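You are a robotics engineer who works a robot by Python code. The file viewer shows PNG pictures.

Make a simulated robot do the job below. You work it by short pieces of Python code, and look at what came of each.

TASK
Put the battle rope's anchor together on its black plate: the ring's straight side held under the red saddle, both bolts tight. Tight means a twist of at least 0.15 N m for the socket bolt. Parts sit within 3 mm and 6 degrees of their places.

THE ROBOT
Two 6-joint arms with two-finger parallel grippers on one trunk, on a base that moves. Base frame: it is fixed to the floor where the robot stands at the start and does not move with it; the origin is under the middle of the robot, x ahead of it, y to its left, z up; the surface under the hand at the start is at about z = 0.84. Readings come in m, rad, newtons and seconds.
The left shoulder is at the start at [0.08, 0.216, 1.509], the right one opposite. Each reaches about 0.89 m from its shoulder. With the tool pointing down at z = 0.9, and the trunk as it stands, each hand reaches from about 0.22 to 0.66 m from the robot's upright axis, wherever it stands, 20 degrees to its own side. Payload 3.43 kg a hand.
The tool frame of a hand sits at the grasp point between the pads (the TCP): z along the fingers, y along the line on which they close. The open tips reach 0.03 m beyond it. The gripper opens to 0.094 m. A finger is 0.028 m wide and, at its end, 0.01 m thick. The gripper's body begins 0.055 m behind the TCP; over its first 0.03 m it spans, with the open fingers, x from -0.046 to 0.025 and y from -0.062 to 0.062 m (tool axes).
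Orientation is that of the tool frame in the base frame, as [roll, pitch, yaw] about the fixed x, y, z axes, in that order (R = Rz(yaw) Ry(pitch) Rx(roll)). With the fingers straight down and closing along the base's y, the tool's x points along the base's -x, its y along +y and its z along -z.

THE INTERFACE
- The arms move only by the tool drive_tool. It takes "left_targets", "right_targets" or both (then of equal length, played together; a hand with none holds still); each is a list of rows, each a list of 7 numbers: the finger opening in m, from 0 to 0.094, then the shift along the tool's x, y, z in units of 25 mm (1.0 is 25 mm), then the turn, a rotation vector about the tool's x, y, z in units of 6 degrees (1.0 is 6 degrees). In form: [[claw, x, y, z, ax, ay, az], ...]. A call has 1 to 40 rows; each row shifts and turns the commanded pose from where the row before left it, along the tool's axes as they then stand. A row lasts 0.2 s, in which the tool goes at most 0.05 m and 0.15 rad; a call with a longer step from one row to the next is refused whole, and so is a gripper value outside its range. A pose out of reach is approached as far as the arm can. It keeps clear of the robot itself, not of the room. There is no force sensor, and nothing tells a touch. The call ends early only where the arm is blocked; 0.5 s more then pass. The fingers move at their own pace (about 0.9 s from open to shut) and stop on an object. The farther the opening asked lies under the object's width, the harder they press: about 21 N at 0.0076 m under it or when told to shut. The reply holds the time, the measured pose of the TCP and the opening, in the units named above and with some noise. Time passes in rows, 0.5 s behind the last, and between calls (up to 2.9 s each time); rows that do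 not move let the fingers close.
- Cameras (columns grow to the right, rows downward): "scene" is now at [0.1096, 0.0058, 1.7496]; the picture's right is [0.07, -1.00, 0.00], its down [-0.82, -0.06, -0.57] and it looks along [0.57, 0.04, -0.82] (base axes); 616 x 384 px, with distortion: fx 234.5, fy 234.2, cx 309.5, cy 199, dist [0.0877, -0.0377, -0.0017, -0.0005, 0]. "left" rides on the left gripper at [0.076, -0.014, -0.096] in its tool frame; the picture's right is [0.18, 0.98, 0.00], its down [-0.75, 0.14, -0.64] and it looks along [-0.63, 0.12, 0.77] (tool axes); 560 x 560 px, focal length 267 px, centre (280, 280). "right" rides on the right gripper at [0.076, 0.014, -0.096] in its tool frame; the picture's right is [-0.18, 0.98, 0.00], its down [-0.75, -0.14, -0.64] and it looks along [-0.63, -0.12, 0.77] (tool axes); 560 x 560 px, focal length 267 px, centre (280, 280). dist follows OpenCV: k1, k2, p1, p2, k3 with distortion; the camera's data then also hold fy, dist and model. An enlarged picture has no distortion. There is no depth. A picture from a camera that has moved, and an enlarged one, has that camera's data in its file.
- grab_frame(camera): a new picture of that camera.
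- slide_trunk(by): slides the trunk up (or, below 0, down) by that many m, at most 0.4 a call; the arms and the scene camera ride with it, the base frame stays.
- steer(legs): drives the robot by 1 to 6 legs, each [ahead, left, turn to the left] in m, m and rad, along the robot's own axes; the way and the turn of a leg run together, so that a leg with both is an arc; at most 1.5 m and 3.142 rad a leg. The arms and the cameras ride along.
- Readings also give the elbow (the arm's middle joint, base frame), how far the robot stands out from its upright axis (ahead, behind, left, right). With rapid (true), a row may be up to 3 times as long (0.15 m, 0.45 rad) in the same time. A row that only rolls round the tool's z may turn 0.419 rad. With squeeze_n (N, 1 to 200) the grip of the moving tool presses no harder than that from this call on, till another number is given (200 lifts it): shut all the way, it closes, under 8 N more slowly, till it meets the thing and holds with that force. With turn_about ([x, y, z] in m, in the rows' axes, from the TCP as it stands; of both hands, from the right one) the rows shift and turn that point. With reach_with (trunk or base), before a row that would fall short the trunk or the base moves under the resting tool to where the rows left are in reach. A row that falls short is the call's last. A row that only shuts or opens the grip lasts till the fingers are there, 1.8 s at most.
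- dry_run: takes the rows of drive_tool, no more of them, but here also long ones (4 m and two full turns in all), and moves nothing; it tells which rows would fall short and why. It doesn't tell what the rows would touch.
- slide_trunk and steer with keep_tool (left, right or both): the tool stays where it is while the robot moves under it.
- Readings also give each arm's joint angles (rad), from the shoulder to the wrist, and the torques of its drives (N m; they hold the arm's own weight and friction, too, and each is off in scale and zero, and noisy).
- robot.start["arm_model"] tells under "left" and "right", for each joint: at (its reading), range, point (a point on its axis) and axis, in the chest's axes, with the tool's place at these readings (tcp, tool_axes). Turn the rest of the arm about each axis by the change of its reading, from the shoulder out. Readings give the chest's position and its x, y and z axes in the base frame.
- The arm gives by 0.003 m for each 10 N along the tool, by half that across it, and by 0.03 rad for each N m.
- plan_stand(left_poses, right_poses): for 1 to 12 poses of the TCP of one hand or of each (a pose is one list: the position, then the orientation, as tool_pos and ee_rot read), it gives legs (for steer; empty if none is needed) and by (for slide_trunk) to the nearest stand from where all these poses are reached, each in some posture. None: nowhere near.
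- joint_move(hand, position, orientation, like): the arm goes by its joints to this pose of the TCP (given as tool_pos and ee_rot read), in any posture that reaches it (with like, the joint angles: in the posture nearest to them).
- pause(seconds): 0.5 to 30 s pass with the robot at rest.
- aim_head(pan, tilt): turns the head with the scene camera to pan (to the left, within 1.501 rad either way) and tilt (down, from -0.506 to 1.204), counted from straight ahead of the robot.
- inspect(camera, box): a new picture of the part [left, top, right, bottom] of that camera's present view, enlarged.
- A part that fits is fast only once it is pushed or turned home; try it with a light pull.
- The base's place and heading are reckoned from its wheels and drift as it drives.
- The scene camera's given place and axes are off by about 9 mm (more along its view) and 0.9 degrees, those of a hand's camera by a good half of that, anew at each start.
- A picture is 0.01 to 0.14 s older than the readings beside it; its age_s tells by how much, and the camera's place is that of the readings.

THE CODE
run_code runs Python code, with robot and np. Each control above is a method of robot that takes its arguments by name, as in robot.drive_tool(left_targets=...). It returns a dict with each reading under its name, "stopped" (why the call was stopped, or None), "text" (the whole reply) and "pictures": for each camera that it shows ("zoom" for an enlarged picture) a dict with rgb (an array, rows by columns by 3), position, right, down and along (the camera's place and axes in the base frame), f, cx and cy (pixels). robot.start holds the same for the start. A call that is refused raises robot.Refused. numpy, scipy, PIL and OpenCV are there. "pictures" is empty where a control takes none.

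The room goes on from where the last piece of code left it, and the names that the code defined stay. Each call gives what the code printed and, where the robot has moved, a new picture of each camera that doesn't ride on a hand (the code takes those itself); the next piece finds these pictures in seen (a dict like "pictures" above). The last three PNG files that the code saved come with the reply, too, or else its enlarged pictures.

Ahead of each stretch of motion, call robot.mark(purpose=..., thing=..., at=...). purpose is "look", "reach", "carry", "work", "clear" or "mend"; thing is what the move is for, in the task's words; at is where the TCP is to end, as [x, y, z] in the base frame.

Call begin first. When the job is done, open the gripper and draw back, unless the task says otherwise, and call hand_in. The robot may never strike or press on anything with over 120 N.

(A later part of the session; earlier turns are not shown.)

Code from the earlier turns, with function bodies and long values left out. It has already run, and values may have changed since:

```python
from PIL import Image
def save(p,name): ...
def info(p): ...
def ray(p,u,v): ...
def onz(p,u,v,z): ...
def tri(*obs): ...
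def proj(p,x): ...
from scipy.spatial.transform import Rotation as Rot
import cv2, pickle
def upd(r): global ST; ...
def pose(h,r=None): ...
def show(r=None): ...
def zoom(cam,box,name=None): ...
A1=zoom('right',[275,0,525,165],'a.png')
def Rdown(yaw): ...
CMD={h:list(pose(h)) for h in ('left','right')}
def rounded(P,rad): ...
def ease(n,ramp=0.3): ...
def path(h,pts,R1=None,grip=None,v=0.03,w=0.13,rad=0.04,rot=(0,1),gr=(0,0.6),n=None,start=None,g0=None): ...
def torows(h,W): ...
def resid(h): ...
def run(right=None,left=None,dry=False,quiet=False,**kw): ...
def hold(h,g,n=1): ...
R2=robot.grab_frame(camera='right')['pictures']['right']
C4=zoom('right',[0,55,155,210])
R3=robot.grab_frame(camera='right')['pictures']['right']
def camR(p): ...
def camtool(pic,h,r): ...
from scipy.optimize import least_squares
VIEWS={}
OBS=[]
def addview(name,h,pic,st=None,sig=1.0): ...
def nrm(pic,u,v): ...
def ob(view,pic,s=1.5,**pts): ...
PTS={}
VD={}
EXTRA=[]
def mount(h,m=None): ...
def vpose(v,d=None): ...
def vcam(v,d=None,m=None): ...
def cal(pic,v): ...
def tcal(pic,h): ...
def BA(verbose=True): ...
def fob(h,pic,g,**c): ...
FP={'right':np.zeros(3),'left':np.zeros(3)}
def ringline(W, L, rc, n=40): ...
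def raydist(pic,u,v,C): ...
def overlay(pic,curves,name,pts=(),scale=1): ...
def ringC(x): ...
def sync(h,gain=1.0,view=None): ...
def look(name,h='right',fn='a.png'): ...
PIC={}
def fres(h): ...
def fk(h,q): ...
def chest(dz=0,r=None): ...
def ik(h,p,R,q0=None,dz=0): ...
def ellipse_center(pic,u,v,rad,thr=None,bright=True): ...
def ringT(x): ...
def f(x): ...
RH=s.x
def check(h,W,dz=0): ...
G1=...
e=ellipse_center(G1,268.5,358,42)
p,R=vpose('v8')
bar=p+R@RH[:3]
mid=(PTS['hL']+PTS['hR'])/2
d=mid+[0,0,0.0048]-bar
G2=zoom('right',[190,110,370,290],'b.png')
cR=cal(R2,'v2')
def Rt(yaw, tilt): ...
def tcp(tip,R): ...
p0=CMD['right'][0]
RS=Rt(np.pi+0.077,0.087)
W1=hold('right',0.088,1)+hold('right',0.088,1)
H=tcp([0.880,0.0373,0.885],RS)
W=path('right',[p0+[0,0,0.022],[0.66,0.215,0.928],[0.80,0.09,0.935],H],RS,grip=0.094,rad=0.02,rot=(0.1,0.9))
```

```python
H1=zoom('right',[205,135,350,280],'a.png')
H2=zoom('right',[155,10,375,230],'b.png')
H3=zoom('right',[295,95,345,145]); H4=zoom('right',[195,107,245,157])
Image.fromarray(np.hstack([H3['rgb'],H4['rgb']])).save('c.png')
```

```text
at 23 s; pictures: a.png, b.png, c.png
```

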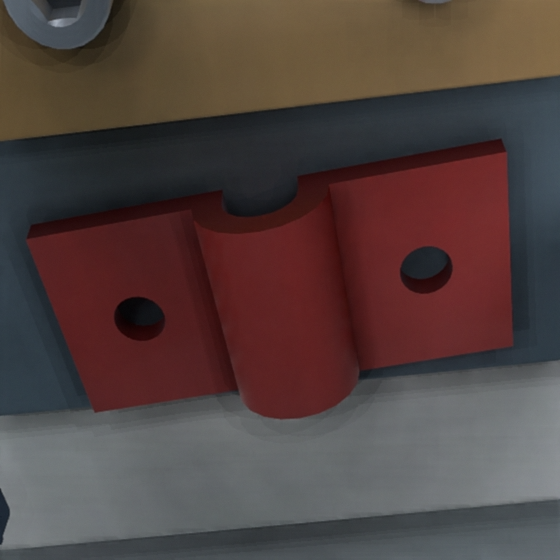

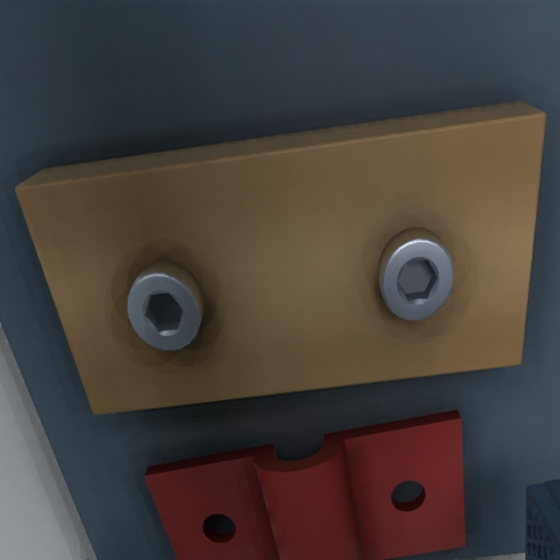

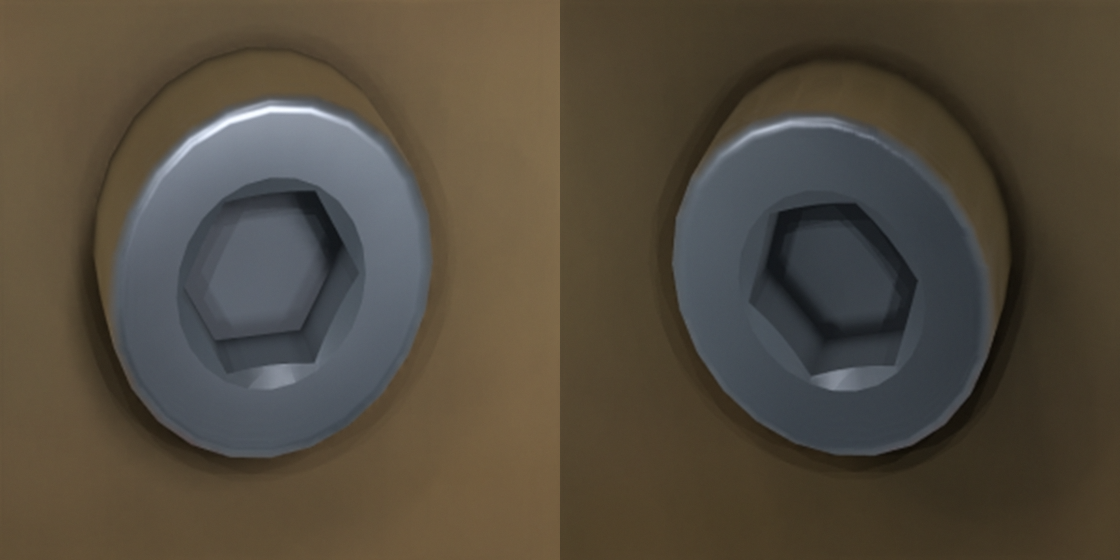

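```python
ob('v10',H1,s=1.5,sA=(507,152),sB=(27,240),sh1=(426.5,270),sh2=(139.5,318.5),sC=(512,346),sD=(95,411))
ob('v10',H3,s=3,b1=(272,283)); ob('v10',H4,s=3,b2=(271,293))
ob('v10',H2,s=2,kA=(546,113),kB=(522,363))
BA(); print(FP)
c=cal(H1,'v10'); zs=PTS['sh1'][2]
Q={k:onz(c,*v,zs) for k,v in dict(A=(507,152),B=(27,240),C=(512,346),D=(95,411),h1=(426.5,270),h2=(139.5,318.5),h1a=(400.5,272),h1b=(452.5,268),a1=(330,184),a2=(193,210),i1=(299,189),i2=(222,203)).items()}
print(Q); nn=np.linalg.norm
print('len',nn(Q['A']-Q['B']),'wid',nn(Q['A']-Q['C']),nn(Q['B']-Q['D']),'holes',nn(Q['h1']-Q['h2']),'dia',nn(Q['h1a']-Q['h1b']),'arch',nn(Q['a1']-Q['a2']),nn(Q['i1']-Q['i2']))
c=cal(H3,'v10'); zb=PTS['b1'][2]
print('head',nn(onz(c,114,300,zb)-onz(c,431,262,zb)),'csk',nn(onz(c,177,292,zb)-onz(c,366,272,zb)),'hex',nn(onz(c,184,289,zb)-onz(c,358,272,zb)))
for d in (0.003,0.004,0.005,0.006): print(d,proj(c,onz(c,315,363,zb-0.0003)-[0,0,d]))
```

```text
right mount [ 3.2  1.9 -5.2 -8.4  0.2 -4.2] +- [0.5 0.4 0.7 2.5 2.1 1.4]
left mount [ 0.  0.  0. -0. -0. -0.] +- [4. 4. 4. 7. 7. 7.]
v1 [ 1.   0.7 -0.   2.1  0.1 -1.2]
v10 [ 0.3 -0.1  0.   0.  -0.  -0.3]
v2 [-0.2  0.  -0.1  0.   0.1  0.4]
v3 [-0.   0.5 -0.1  0.2 -0.2 -0.7]
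v5 [-0.1 -0.1  0.  -0.   0.  -0. ]
v6 [-0.1  0.   0.  -0.1  0.2  0.2]
v7 [-0.1 -0.2  0.4 -0.3 -0.3 -0.2]
v8 [ 0.2 -0.1  0.1 -0.  -0.1 -0.1]
b1 [0.8262 0.0617 0.873 ] [0.4 0.4 0.8]
b2 [0.8266 0.0154 0.8729] [0.5 0.5 1. ]
cFR [0.6067 0.2299 0.8525] [0.4 0.6 1. ]
hL [0.5601 0.3378 0.8525] [0.4 0.6 1. ]
hR [0.5603 0.2877 0.8525] [0.4 0.6 1. ]
kA [0.8064 0.0834 0.8651] [0.4 0.5 0.8]
kB [0.8459 0.0837 0.865 ] [0.4 0.5 0.8]
mFL [0.9051 0.2729 0.8461] [0.5 0.5 1. ]
mNL [0.6858 0.272  0.8461] [0.4 0.5 1. ]
pFR [0.6186 0.2183 0.8525] [0.4 0.6 1. ]
s1 [0.8756 0.2322 0.8555] [0.3 0.4 0.7]
s2 [0.7759 0.2318 0.8554] [0.4 0.5 0.7]
s3 [0.7765 0.1978 0.8554] [0.3 0.5 0.7]
sA [0.862  0.0744 0.8521] [0.4 0.4 0.9]
sB [ 0.868  -0.0036  0.8521] [0.6 0.6 1.1]
sh1 [0.8809 0.0617 0.8521] [0.5 0.4 0.9]
sh2 [0.885  0.0116 0.8519] [0.7 0.6 1.2]
six [0.7389 0.1531 0.859 ] [0.4 0.7 1.3]
rms 0.3577214878982154 []
{'right': array([ 0.0001,  0.0006, -0.0002]), 'left': array([0., 0., 0.])}
{'A': array([0.862 , 0.0743, 0.8521]), 'B': array([ 0.8681, -0.0036,  0.8521]), 'C': array([0.8979, 0.0769, 0.8521]), 'D': array([ 0.9035, -0.0008,  0.8521]), 'h1': array([0.881 , 0.0617, 0.8521]), 'h2': array([0.8848, 0.0117, 0.8521]), 'h1a': array([0.8808, 0.0573, 0.8521]), 'h1b': array([0.8811, 0.0661, 0.8521]), 'a1': array([0.8641, 0.0466, 0.8521]), 'a2': array([0.866 , 0.0244, 0.8521]), 'i1': array([0.8643, 0.0417, 0.8521]), 'i2': array([0.8653, 0.0292, 0.8521])}
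len 0.07814034002549572 wid 0.03604957844482255 0.03555889085362946 holes 0.050175061568653014 dia 0.00876491508183254 arch 0.0223452235064856 0.01252933445389989
head 0.01274513929528479 csk 0.007601280243830323 hex 0.006996732911198072
0.003 [305.7775 340.6645]
0.004 [302.7719 333.3853]
0.005 [299.7995 326.1867]
0.006 [296.86   319.0675]
at 23 s; pictures: none, as the robot has not moved
```

```python
sync('right',0.5,'v10')
RS=Rt(np.pi+0.076,0.072); SC=np.array([0.8829,0.0367,0.8487])
T=tcp(SC,RS)
W=path('right',[T+[0,0,0.02],T],RS,grip=0.087,v=0.012,rad=0.01,gr=(0.3,1))
if check('right',W)>0:
    r=run(right=W)
    look('v11',fn=None); I1=zoom('right',[170,160,400,390],'a.png')
    c=cal(I1,'v11'); overlay(c,[[PTS['sA'],Q['C'],Q['D'],PTS['sB'],PTS['sA']]],'a.png',pts=[PTS['sh1'],PTS['sh2']])
```

```text
min margin (np.float64(0.516), 5, array([0.879, 0.037, 0.908])) end q [ 0.27  0.87  0.    0.55  0.01 -1.35 -0.08]
right rows 4 pos [0.8804, 0.0352, 0.8803] grip 0.0866 resid mm/mrad [-0.3 -1.3  1.7] [0.5 1.  2.6] q [0.267, 0.869, 0.0, 0.565, 0.005, -1.363, -0.082] tau [-1.23, 23.13, -0.13, 7.45, 0.03, 0.25, 0.08]
at 25 s; pictures: scene, a.png
```

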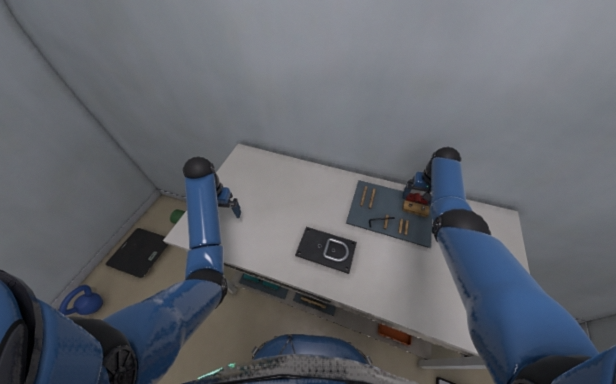

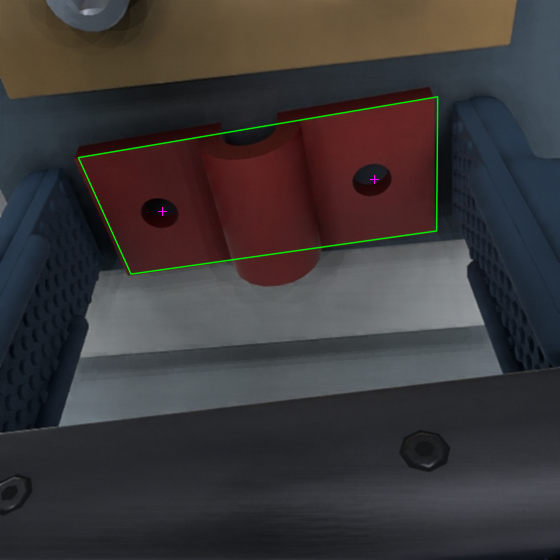

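```python
r=run(right=hold('right',0.082,2))
look('v12',fn=None); I2=zoom('right',[320,180,400,260],'a.png'); I3=zoom('right',[170,210,250,290],'b.png')
```

```text
right rows 2 pos [0.8806, 0.0354, 0.8803] grip 0.0819 resid mm/mrad [-0.1 -1.1  1.7] [0.4 3.  2.6] q [0.267, 0.871, 0.0, 0.56, 0.005, -1.361, -0.082] tau [-0.78, 23.32, -0.43, 6.71, -0.05, 0.19, 0.07]
at 26 s; pictures: scene, a.png, b.png
```

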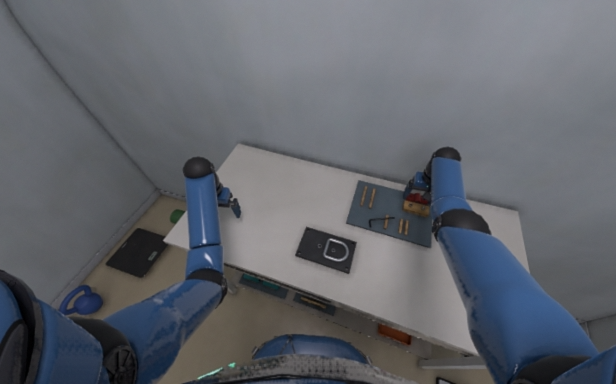

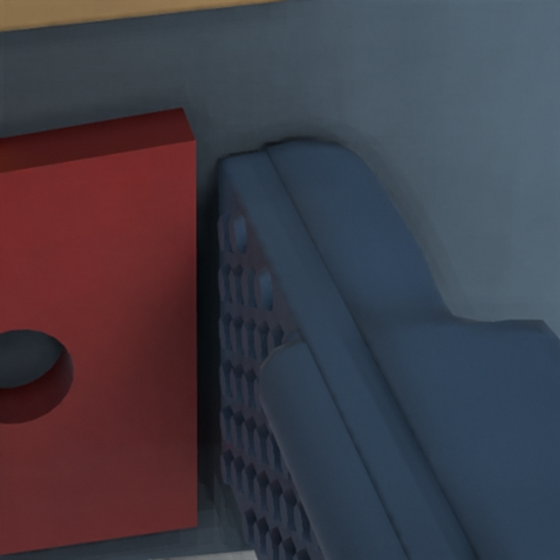

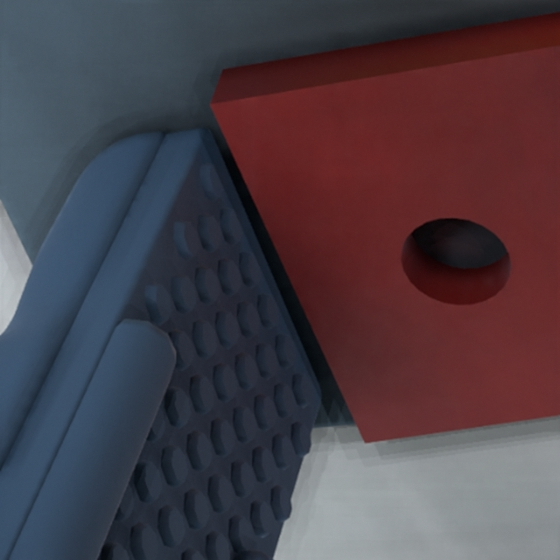

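```python
r=run(right=path('right',[CMD['right'][0]+[0,0.001,-0.0015]],n=2))
look('v13',fn=None); I4=zoom('right',[320,180,400,260],'a.png')
```

```text
right rows 2 pos [0.8807, 0.0354, 0.8803] grip 0.0819 resid mm/mrad [-0.  -2.1  3.2] [0.4 3.  2.6] q [0.267, 0.883, 0.0, 0.536, 0.005, -1.351, -0.082] tau [-0.91, 23.73, -0.23, 6.38, 0.08, 0.41, 0.05]
at 26 s; pictures: scene, a.png
```

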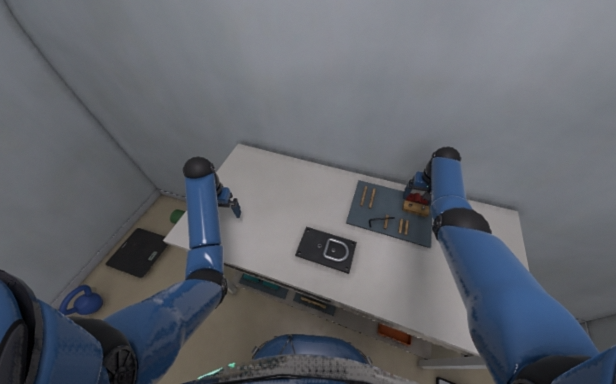

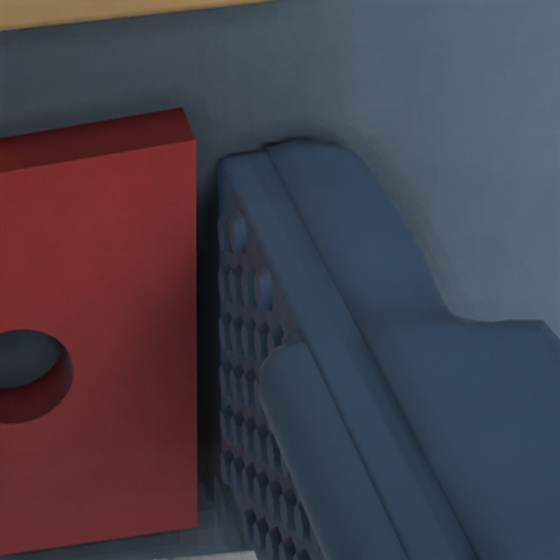

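```python
T=np.array([0.8807,0.0364,0.8804])
r=run(right=path('right',[T],n=1)+[(T,CMD['right'][1],0.066)]*3)
look('v14',fn=None); I5=zoom('right',[185,160,375,350],'a.png')
I6=zoom('right',[320,180,400,260],'b.png'); I7=zoom('right',[170,210,250,290],'c.png')
```

```text
right rows 4 pos [0.8815, 0.0356, 0.8802] grip 0.0775 resid mm/mrad [ 0.8 -0.8 -0.2] [0.2 5.  2.6] q [0.269, 0.88, 0.0, 0.543, 0.005, -1.358, -0.084] tau [-0.67, 24.51, -0.02, 6.88, -0.19, 0.11, 0.02]
at 27 s; pictures: scene, a.png, b.png, c.png
```

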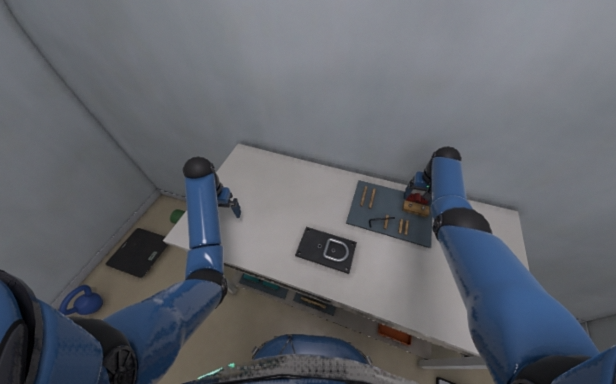

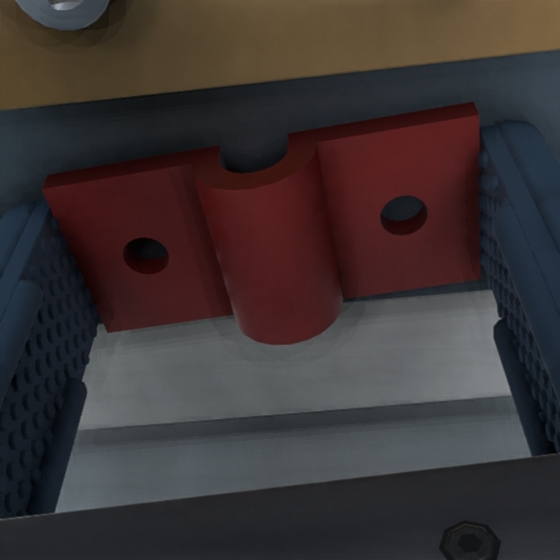

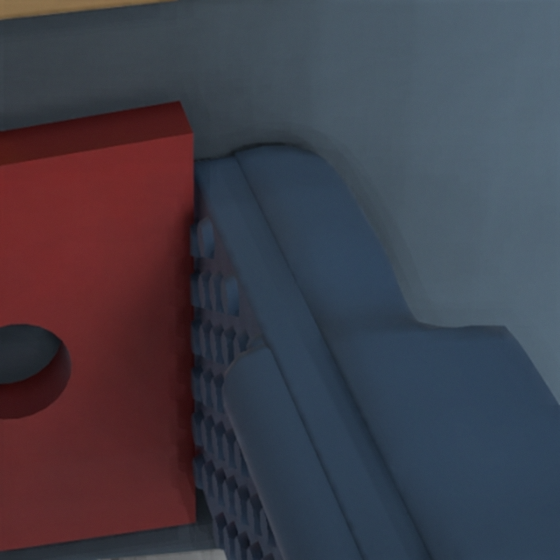

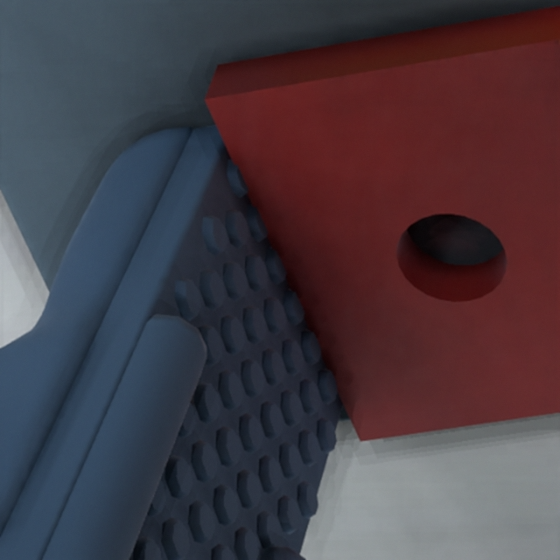

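```python
ob('v12',I2,s=2.5,sA=(195,140),sC=(196,525)); ob('v12',I3,s=2.5,sB=(211,106),sD=(366,442),sh2=(456,261))
fob('right',I2,0.0819,np=(219,160)); fob('right',I3,0.0819,nm=(208,128),fm=(321,398))
EXTRA.append(lambda m,P:(P['sA'][2]-0.006-0.8492)/0.001)
EXTRA.append(lambda m,P:np.r_[(P['sA'][2]-P['sB'][2]),(P['sA'][2]-P['sC'][2]),(P['sA'][2]-P['sD'][2]),(P['sA'][2]-P['sh1'][2]),(P['sA'][2]-P['sh2'][2]),P['b1'][2]-P['b2'][2]]/0.0001)
BA(); print(FP)
def Rz(a): return Rot.from_euler('z',a).as_matrix()
RP=Rz(-0.072)@CMD['right'][1]
p0=CMD['right'][0]; H=tcp([0.5602,0.3128,0.877],RP)
W=path('right',[p0+[-0.002,0,0.05],[0.70,0.19,0.93],[0.60,0.28,0.912],H],RP,rad=0.03,rot=(0.1,0.9))
if check('right',W)>0:
    robot.mark(purpose='carry',thing='the red saddle',at=tcp([0.5602,0.3128,0.856],RP).tolist())
    r=run(right=W)
    look('v15',fn='b.png'); J1=zoom('right',[170,130,400,360],'a.png')
```

```text
right mount [  3.5   2.2  -5.6 -10.2  -0.7  -3.9] +- [0.5 0.4 0.7 2.1 2.  1.2]
left mount [ 0. -0. -0.  0. -0.  0.] +- [4. 4. 4. 7. 7. 7.]
v1 [ 1.1  0.9 -0.   1.5  1.3 -1.5]
v10 [ 0.3 -0.4  0.2 -0.1 -0.  -0.2]
v12 [ 0.1  0.4 -0.1  0.2 -0.  -0.1]
v2 [-0.2  0.1 -0.   0.1  0.1  0.3]
v3 [-0.   0.4 -0.1  0.1 -0.2 -0.7]
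v5 [-0.1 -0.2  0.  -0.   0.  -0.1]
v6 [-0.1 -0.1  0.  -0.1  0.2  0.2]
v7 [-0.2 -0.1  0.4 -0.4 -0.4 -0.3]
v8 [ 0.2 -0.1  0.1 -0.1 -0.1 -0.1]
b1 [0.8261 0.0615 0.8739] [0.4 0.3 0.7]
b2 [0.8264 0.0153 0.8739] [0.4 0.4 0.7]
cFR [0.6067 0.23   0.8532] [0.4 0.6 0.9]
hL [0.5602 0.3379 0.8532] [0.4 0.5 0.9]
hR [0.5604 0.2879 0.8532] [0.4 0.6 0.9]
kA [0.8063 0.0832 0.8659] [0.4 0.4 0.7]
kB [0.8457 0.0835 0.8658] [0.4 0.4 0.7]
mFL [0.9051 0.2728 0.8467] [0.5 0.4 0.9]
mNL [0.6859 0.272  0.8467] [0.4 0.5 0.9]
pFR [0.6186 0.2184 0.8532] [0.4 0.6 0.9]
s1 [0.8757 0.2321 0.8559] [0.3 0.4 0.6]
s2 [0.7759 0.2317 0.8559] [0.3 0.4 0.6]
s3 [0.7765 0.1977 0.8558] [0.3 0.5 0.6]
sA [0.8618 0.0741 0.853 ] [0.4 0.3 0.7]
sB [ 0.8678 -0.0038  0.853 ] [0.5 0.4 0.7]
sC [0.8977 0.0767 0.853 ] [0.5 0.4 0.7]
sD [ 0.9035 -0.001   0.853 ] [0.5 0.5 0.7]
sh1 [0.8808 0.0615 0.853 ] [0.4 0.4 0.7]
sh2 [0.8846 0.0115 0.853 ] [0.5 0.4 0.7]
six [0.7388 0.1531 0.8598] [0.4 0.7 1.2]
rms 0.34339806517638677 []
{'right': array([ 0.0001,  0.0007, -0.0005]), 'left': array([0., 0., 0.])}
min margin (np.float64(0.072), 5, array([0.644, 0.24 , 0.92 ])) end q [-0.5   0.15  0.    1.83 -0.05 -1.93  0.74]
right rows 20 pos [0.5583, 0.3109, 0.9067] grip 0.0775 resid mm/mrad [ 0.3 -1.9 -0.2] [3.6 0.  0.9] q [-0.496, 0.152, 0.0, 1.834, -0.051, -1.93, 0.738] tau [-1.02, 13.27, -0.32, 7.55, -0.02, 0.08, 0.12]
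at 32 s; pictures: scene, b.png, a.png
```

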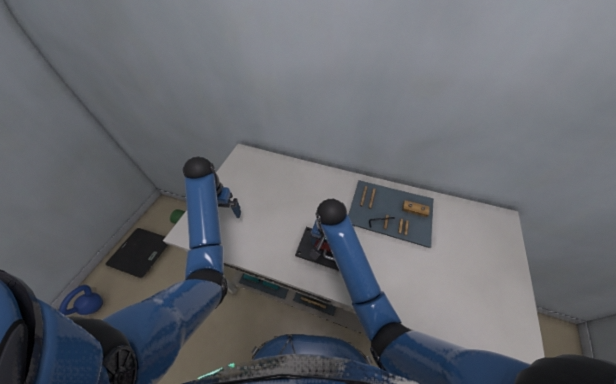

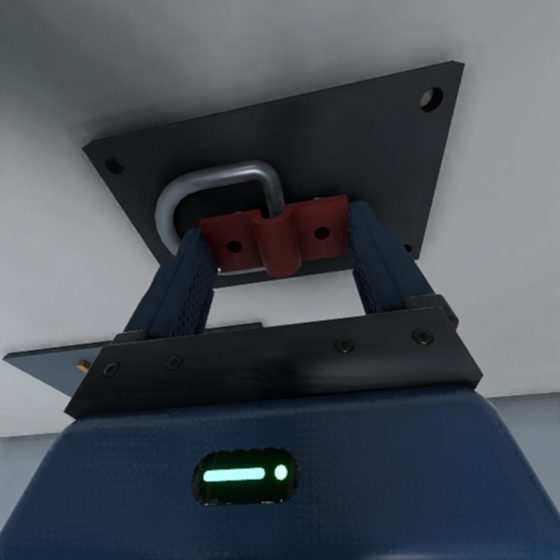

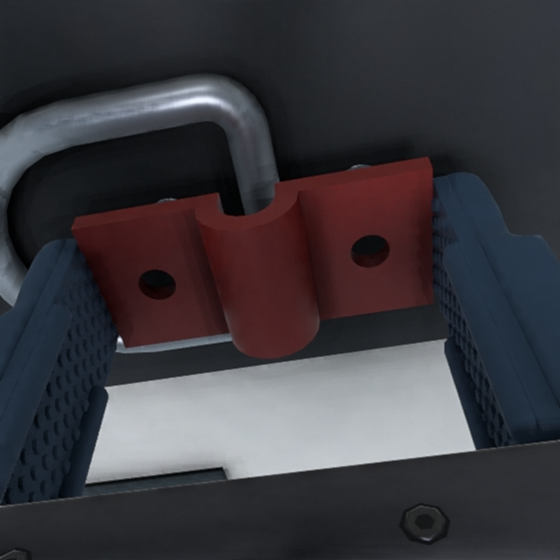

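```python
J2=zoom('right',[400,50,480,130]); J3=zoom('right',[70,120,150,200]); J4=zoom('right',[295,185,365,265]); J5=zoom('right',[190,200,270,280]); J6=zoom('right',[370,210,440,280])
def pair(a,b,n): Image.fromarray(np.hstack([a['rgb'],b['rgb']])).save(n)
pair(J2,J3,'a.png'); pair(J4,J5,'b.png'); save(J6,'c.png')
```

```text
at 32 s; pictures: a.png, b.png, c.png
```

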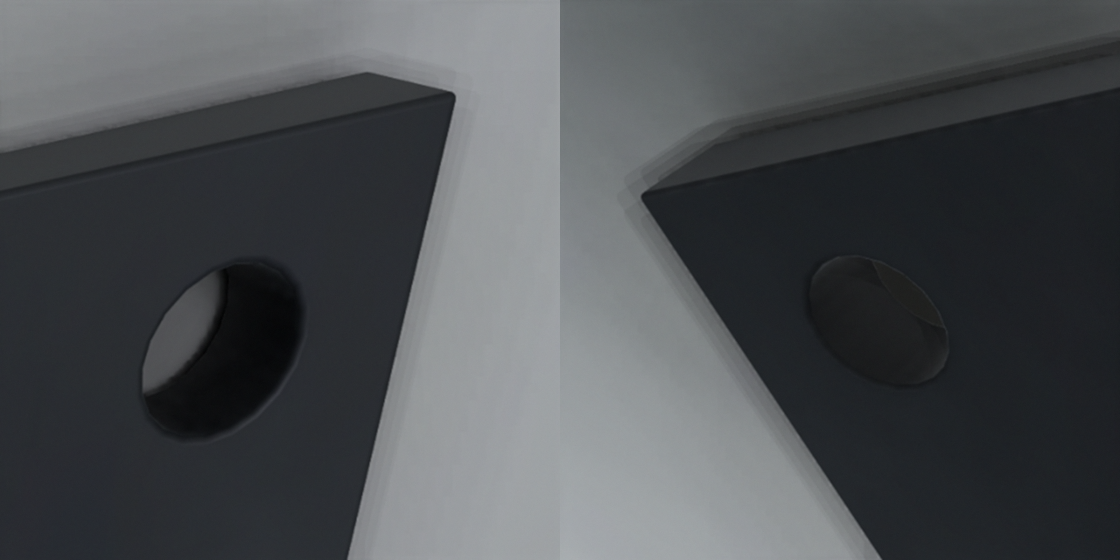

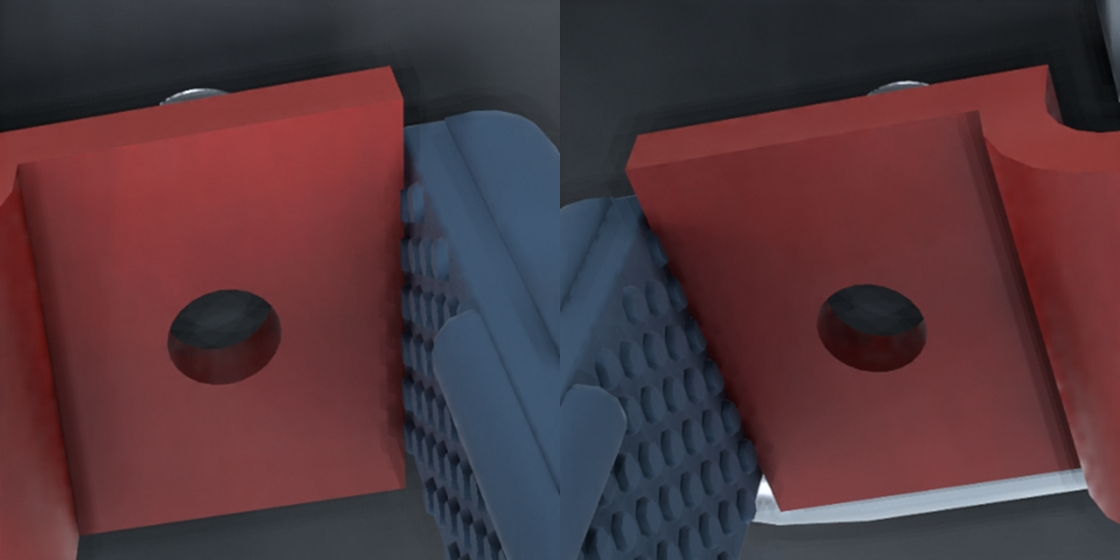

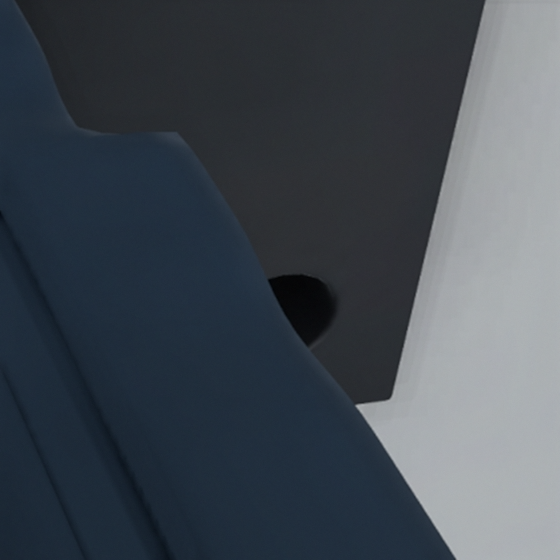

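```python
ob('v15',J2,s=2,cNL=(222.5,350),pNL=(456,94)); ob('v15',J3,s=2,cNR=(318,321),pNR=(80,194)); ob('v15',J6,s=2,pFL=(391,399))
ob('v1',A1,s=1.5,cNL=(510,37.5),pFL=(401,341),cFL=(388.5,312.5))
ob('v2',C4,s=1.5,cNR=(184,507),pNR=(181,546))
def sym(m,P):
    mid=(P['hL']+P['hR'])/2; ey=P['hL']-P['hR']; ey=ey/np.linalg.norm(ey); ex=np.cross(ey,[0,0,1.])
    L=lambda k:np.array([(P[k]-mid)@ex,(P[k]-mid)@ey,(P[k]-mid)[2]])
    return np.r_[(L('cNL')+L('cFR')),(L('cNR')-L('cNL')*[1,-1,1]),L('cNL')[2],(L('pNL')+L('pFR')),(L('pNR')+L('pFL')),(L('pNR')-L('pNL')*[1,-1,1]),L('pNL')[2]]/0.0002
EXTRA.append(sym)
BA(); 
SADDLE=dict(A=[-0.018,0.039,0],B=[-0.018,-0.039,0],C=[0.018,0.039,0],D=[0.018,-0.039,0],h1=[0,0.025,0],h2=[0,-0.025,0],Ab=[-0.018,0.039,-0.006],Bb=[-0.018,-0.039,-0.006])
def pnp(model,obs,x0,prior=None):
    def f(x):
        R=Rot.from_rotvec(x[3:6]).as_matrix(); r=[(proj(p,R@np.array(model[k])+x[:3])-uv)/p['f']/0.0008 for p,k,uv in obs]
        if prior: r.append(prior(x))
        return np.concatenate(r)
    s=least_squares(f,x0,x_scale=0.001); print('pnp',s.x,'res',np.round(s.fun,1),'sd',np.round(1000*np.sqrt(np.diag(np.linalg.inv(s.jac.T@s.jac))),2)); return s.x
a,b=cal(J4,'v15'),cal(J5,'v15')
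x=pnp(SADDLE,[(a,'A',(403,97)),(a,'Ab',(390,66)),(a,'C',(404,488)),(a,'h1',(224,337)),(b,'B',(66,170)),(b,'Bb',(78,135)),(b,'D',(220,511)),(b,'h2',(312,328))],[0.56,0.31,0.88,0,0,0])
p,R=vpose('v15'); SH=(R.T@(x[:3]-p),R.T@Rot.from_rotvec(x[3:]).as_matrix()); print('in tool',SH[0])
print('target',(PTS['hL']+PTS['hR'])/2,PTS['hL']-PTS['hR'])
c=cal(J1,'v15'); zz=PTS['hL'][2]+0.005
print('bar',onz(c,252,160,zz),onz(c,259,195,zz),'leg',onz(c,120,107,zz))
```

```text
Traceback (most recent call last):
  File "code16", line 54, in BA
    s=least_squares(f,x0,x_scale=0.001,loss='soft_l1',f_scale=2.0)
  File "code16", line 52, in f
    for e in EXTRA: r.append(np.atleast_1d(e(m,P)))
                                           ~^^^^^
  File "code40", line 8, in sym
    return np.r_[(L('cNL')+L('cFR')),(L('cNR')-L('cNL')*[1,-1,1]),L('cNL')[2],(L('pNL')+L('pFR')),(L('pNR')+L('pFL')),(L('pNR')-L('pNL')*[1,-1,1]),L('pNL')[2]]/0.0002
                                                                               ~^^^^^^^
  File "code40", line 7, in <lambda>
    L=lambda k:np.array([(P[k]-mid)@ex,(P[k]-mid)@ey,(P[k]-mid)[2]])
                          ~^^^
KeyError: 'pNL'
at 32 s; pictures: none, as the robot has not moved
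```

```python
import inspect as _i
OBS.append(('v15','pNL',nrm(J2,456,94),0.003)); PTS['pNL']=onz(cal(J2,'v15'),456,94,0.8532)
BA()
SADDLE=dict(A=[-0.018,0.039,0],B=[-0.018,-0.039,0],C=[0.018,0.039,0],D=[0.018,-0.039,0],h1=[0,0.025,0],h2=[0,-0.025,0],Ab=[-0.018,0.039,-0.006],Bb=[-0.018,-0.039,-0.006])
def pnp(model,obs,x0,prior=None):
    def f(x):
        R=Rot.from_rotvec(x[3:6]).as_matrix(); r=[(proj(p,R@np.array(model[k])+x[:3])-uv)/p['f']/0.0008 for p,k,uv in obs]
        if prior: r.append(prior(x))
        return np.concatenate(r)
    s=least_squares(f,x0,x_scale=0.001); print('pnp',s.x,'res',np.round(s.fun,1),'sd',np.round(1000*np.sqrt(np.diag(np.linalg.inv(s.jac.T@s.jac))),2)); return s.x
a,b=cal(J4,'v15'),cal(J5,'v15')
x=pnp(SADDLE,[(a,'A',(403,97)),(a,'Ab',(390,66)),(a,'C',(404,488)),(a,'h1',(224,337)),(b,'B',(66,170)),(b,'Bb',(78,135)),(b,'D',(220,511)),(b,'h2',(312,328))],[0.56,0.31,0.88,0,0,0])
p,R=vpose('v15'); SH=(R.T@(x[:3]-p),R.T@Rot.from_rotvec(x[3:]).as_matrix()); print('in tool',SH[0])
print('target',(PTS['hL']+PTS['hR'])/2,PTS['hL']-PTS['hR'])
c=cal(J1,'v15'); zz=PTS['hL'][2]+0.005
print('bar',onz(c,252,160,zz),onz(c,259,195,zz),'leg',onz(c,120,107,zz))
```

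```text
right mount [  3.2   1.9  -5.1 -10.1   0.8  -4.3] +- [0.4 0.3 0.6 1.8 1.5 1.2]
left mount [-0. -0. -0. -0. -0.  0.] +- [4. 4. 4. 7. 7. 7.]
v1 [ 0.5  0.3  0.2  0.5  1.7 -0.6]
v10 [ 0.2 -0.4  0.2 -0.2 -0.1 -0.2]
v12 [-0.   0.4 -0.   0.2  0.  -0.1]
v15 [ 0.4 -0.   0.1  0.  -0.2  0. ]
v2 [-0.1  0.1  0.   0.1  0.4  0.2]
v3 [ 0.   0.4 -0.2  0.1 -0.3 -0.7]
v5 [-0.1 -0.1  0.  -0.   0.  -0.1]
v6 [-0.  -0.   0.  -0.1  0.2  0.2]
v7 [-0.3 -0.1  0.4 -0.4 -0.4 -0.2]
v8 [-0.1 -0.1  0.  -0.   0.   0.1]
b1 [0.8263 0.0613 0.8735] [0.3 0.3 0.7]
b2 [0.8266 0.0151 0.8735] [0.3 0.4 0.7]
cFR [0.6064 0.2294 0.8521] [0.3 0.4 0.7]
cNL [0.5132 0.3953 0.8521] [0.4 0.4 0.7]
cNR [0.5142 0.2289 0.8521] [0.4 0.4 0.7]
hL [0.5597 0.3374 0.8521] [0.3 0.3 0.7]
hR [0.56   0.2873 0.8521] [0.3 0.3 0.7]
kA [0.8065 0.083  0.8655] [0.3 0.4 0.7]
kB [0.8459 0.0833 0.8654] [0.4 0.4 0.7]
mFL [0.9052 0.2725 0.846 ] [0.5 0.4 0.8]
mNL [0.6858 0.2715 0.8459] [0.4 0.4 0.8]
pFL [0.6172 0.4077 0.8522] [0.4 0.4 0.7]
pFR [0.6183 0.2177 0.8521] [0.3 0.4 0.7]
pNL [0.5014 0.407  0.8521] [0.4 0.5 0.7]
pNR [0.5025 0.217  0.852 ] [0.4 0.4 0.7]
s1 [0.8756 0.2319 0.8555] [0.3 0.4 0.6]
s2 [0.7759 0.2314 0.8555] [0.3 0.4 0.6]
s3 [0.7766 0.1974 0.8554] [0.3 0.4 0.6]
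sA [0.862  0.0739 0.8527] [0.3 0.3 0.7]
sB [ 0.8681 -0.0038  0.8527] [0.4 0.4 0.7]
sC [0.8979 0.0766 0.8527] [0.5 0.4 0.7]
sD [ 0.9037 -0.001   0.8527] [0.5 0.4 0.7]
sh1 [0.881  0.0614 0.8527] [0.4 0.4 0.7]
sh2 [0.8848 0.0114 0.8527] [0.4 0.4 0.7]
six [0.7388 0.1526 0.8592] [0.4 0.6 1.2]
rms 0.3527540575111185 []
pnp [ 0.5603  0.3113  0.88   -0.0059 -0.0004 -0.0002] res [ 0.6  2.5 -1.6 -3.1 -0.  -0.6  0.2  1.2 -0.7  1.3  1.4 -3.5  0.   0.9  0.2  1.4] sd [0.1  0.05 0.15 5.14 5.11 3.07]
in tool [ 0.     -0.      0.0267]
target [0.5598 0.3123 0.8521] [-0.0003  0.0502 -0.    ]
bar [0.545  0.3119 0.8571] [0.5545 0.3118 0.8571] leg [0.527  0.2851 0.8571]
at 32 s; pictures: none, as the robot has not moved
```

```python
def plate():
    mid=(PTS['hL']+PTS['hR'])/2; e=PTS['pNL']+PTS['pFL']-PTS['pNR']-PTS['pFR']; return mid,np.arctan2(-e[0],e[1])
mid,pyaw=plate(); print(mid,pyaw)
d=mid+[0,0,0.006+0.0055]-x[:3]; d[1]-=0.0006
Rn=Rot.from_rotvec([0.003,0,pyaw-x[5]]).as_matrix()@CMD['right'][1]
r=run(right=path('right',[CMD['right'][0]+d],Rn,n=4))
look('v16',fn='c.png')
def zoomat(view,X,half,name=None):
    h=VIEWS[view]['h']; u,v=proj(cal(PIC[view],view),X); u=np.clip(u,half,560-half); v=np.clip(v,half,560-half)
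    return zoom(h,[u-half,v-half,u+half,v+half],name)
K1=zoomat('v16',PTS['cNL'],45); K2=zoomat('v16',PTS['cNR'],45); K3=zoom('right',[295,185,365,265]); K4=zoom('right',[190,200,270,280])
def marks(view,z,keys):
    c=cal(z,view); im=z['rgb'].copy()
    for k in keys:
        q=proj(c,PTS[k] if isinstance(k,str) else k); print(k,np.round(q,1)); cv2.drawMarker(im,(int(q[0]),int(q[1])),(0,255,0),cv2.MARKER_CROSS,9,1)
    return dict(rgb=im)
pair(marks('v16',K1,['cNL','pNL']),marks('v16',K2,['cNR','pNR']),'a.png'); pair(K3,K4,'b.png')
```

```text
[0.5598 0.3123 0.8521] 0.005819890021906238
right rows 4 pos [0.5605, 0.312, 0.8905] grip 0.0775 resid mm/mrad [ 3.  -1.3 -0. ] [-0.4  1.   0.7] q [-0.497, 0.143, 0.0, 1.792, -0.049, -1.883, 0.733] tau [-0.49, 12.68, -0.31, 7.91, -0.04, 0.11, -0.03]
cNL [277.6 278.6]
pNL [516.6  31.8]
cNR [280.4 282.7]
pNR [ 44.2 161.3]
at 33 s; pictures: scene, c.png, a.png, b.png
```

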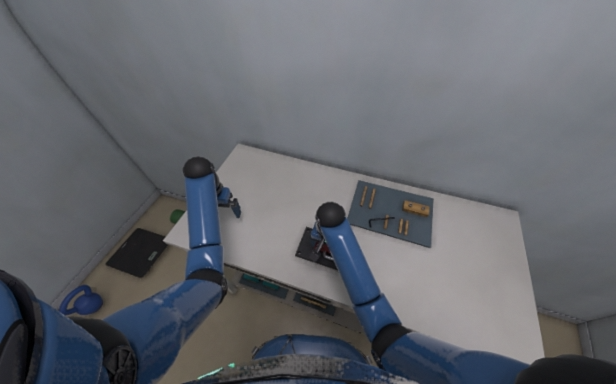

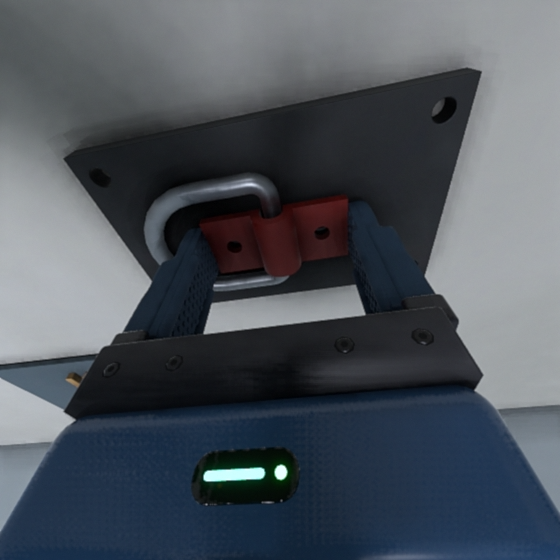

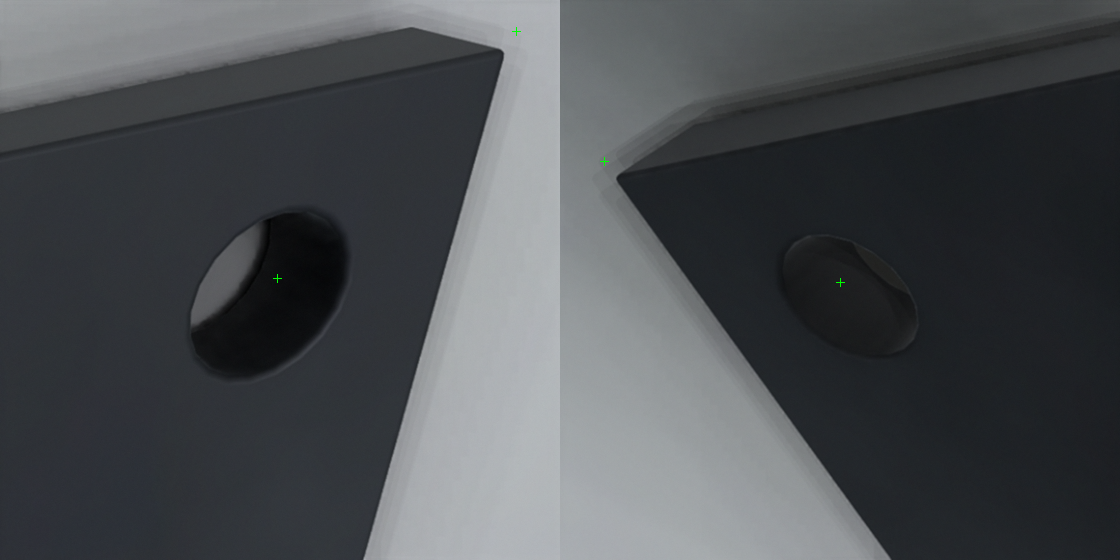

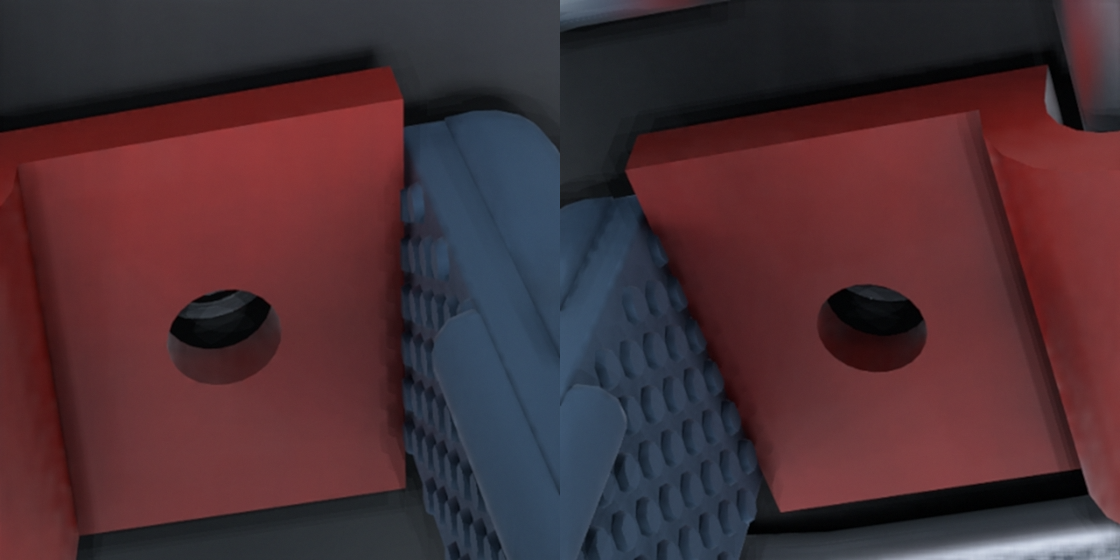

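```python
VIEWS['v16']['sig']=2
ob('v16',K1,s=2,cNL=(269,294.5),pNL=(504.5,50)); ob('v16',K2,s=2,cNR=(289,296),pNR=(55,177))
K5=zoomat('v16',PTS['pFL'],35,'a.png')
BA(False); print(VD['v16']*1000, marks('v16',K5,['pFL']) and '')
x=pnp(SADDLE,[(cal(K3,'v16'),k,uv) for k,uv in (('A',(403,98)),('Ab',(390,67)),('C',(404,488)),('h1',(224,337)))]+[(cal(K4,'v16'),k,uv) for k,uv in (('B',(66,170)),('Bb',(78,135)),('D',(220,511)),('h2',(312,328)))],[0.56,0.31,0.87,0,0,0])
print(plate(),vpose('v16')[0],CMD['right'][0])
def circ(c,r,n=40,R=np.eye(3)): return np.array([np.array(c)+R@np.array([r*np.cos(a),r*np.sin(a),0]) for a in np.linspace(0,2*np.pi,n)])
overlay(cal(K3,'v16'),[circ(PTS['hL'],0.006),circ(PTS['hL'],0.0044)],'b.png',scale=2)
overlay(cal(G2,'v9'),[circ(PTS['hL'],0.006),circ(PTS['hL'],0.0044)],'c.png')
```

```text
pFL [272.1 284.9]
[-0.887   0.1533  0.2315  0.3087  0.3942 -1.1088] 
pnp [ 0.5603  0.3125  0.8643 -0.0069  0.0022  0.0055] res [ 0.7  2.3 -1.5 -3.4 -0.2 -0.4  0.2  1.4 -0.7  1.4  1.4 -3.5  0.   0.7  0.2  1.4] sd [0.1  0.05 0.15 5.13 5.1  3.07]
(array([0.5599, 0.3124, 0.8522]), np.float64(0.00594100919533973)) [0.5585 0.3124 0.891 ] [0.5575 0.3133 0.8905]
at 33 s; pictures: a.png, b.png, c.png
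```

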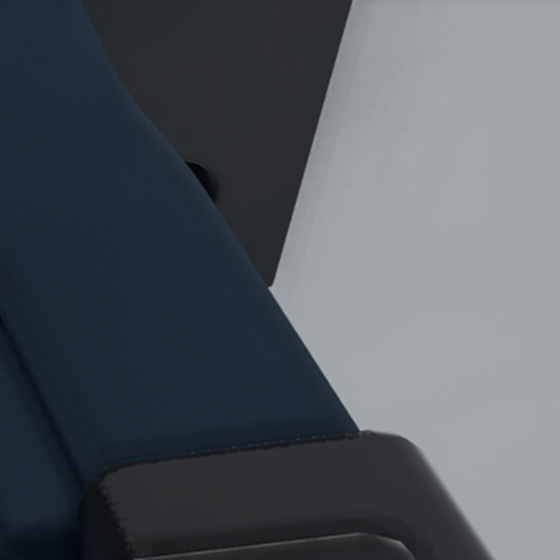

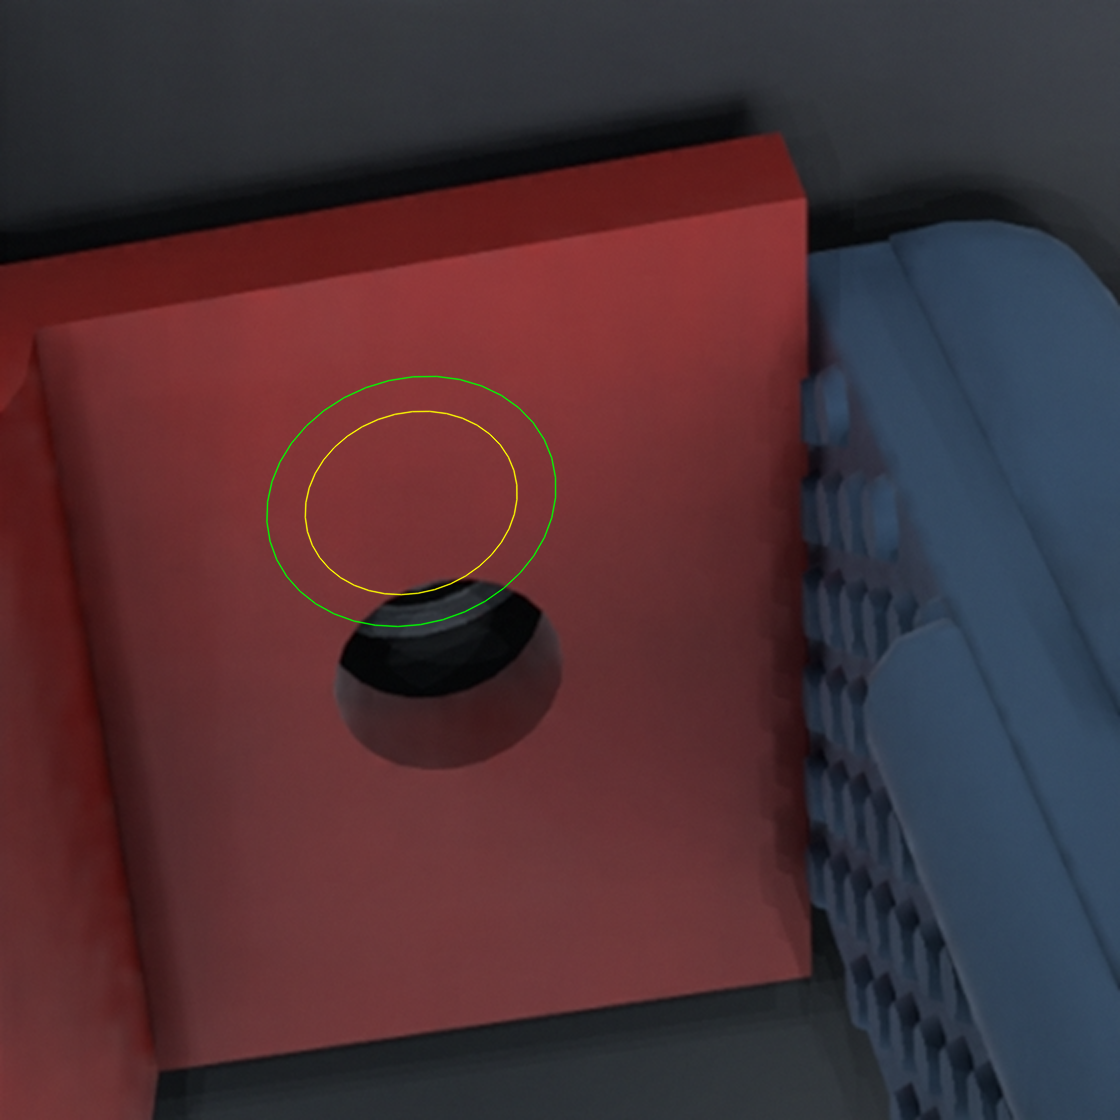

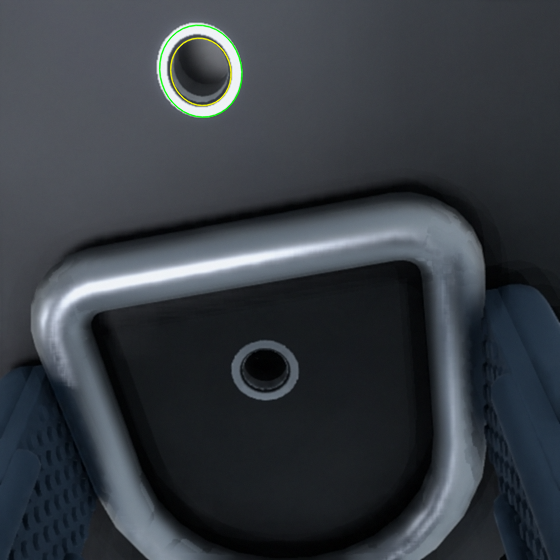

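```python
r=run(right=path('right',[CMD['right'][0]+[-0.0003,-0.0001,-0.0062]],n=3))
look('v17',fn=None); VIEWS['v17']['sig']=2
K1=zoomat('v17',PTS['cNL'],50); K2=zoomat('v17',PTS['cNR'],50); K3=zoom('right',[295,185,365,265]); K4=zoom('right',[190,200,270,280])
pair(marks('v17',K1,['cNL','pNL']),marks('v17',K2,['cNR','pNR']),'a.png'); pair(K3,K4,'b.png')
K6=zoom('right',[302,213,342,253]); K7=zoom('right',[215,227,255,267]); pair(K6,K7,'c.png')
```

```text
right rows 3 pos [0.5588, 0.3127, 0.8863] grip 0.0775 resid mm/mrad [ 1.6 -0.5  2. ] [-0.4  1.   0.7] q [-0.497, 0.14, 0.0, 1.78, -0.049, -1.868, 0.735] tau [-0.76, 13.13, -0.15, 7.46, -0.1, 0.14, 0.02]
cNL [278.8 280.6]
pNL [502.4  53.8]
cNR [281.1 279. ]
pNR [ 61.5 169. ]
at 34 s; pictures: scene, a.png, b.png, c.png
```

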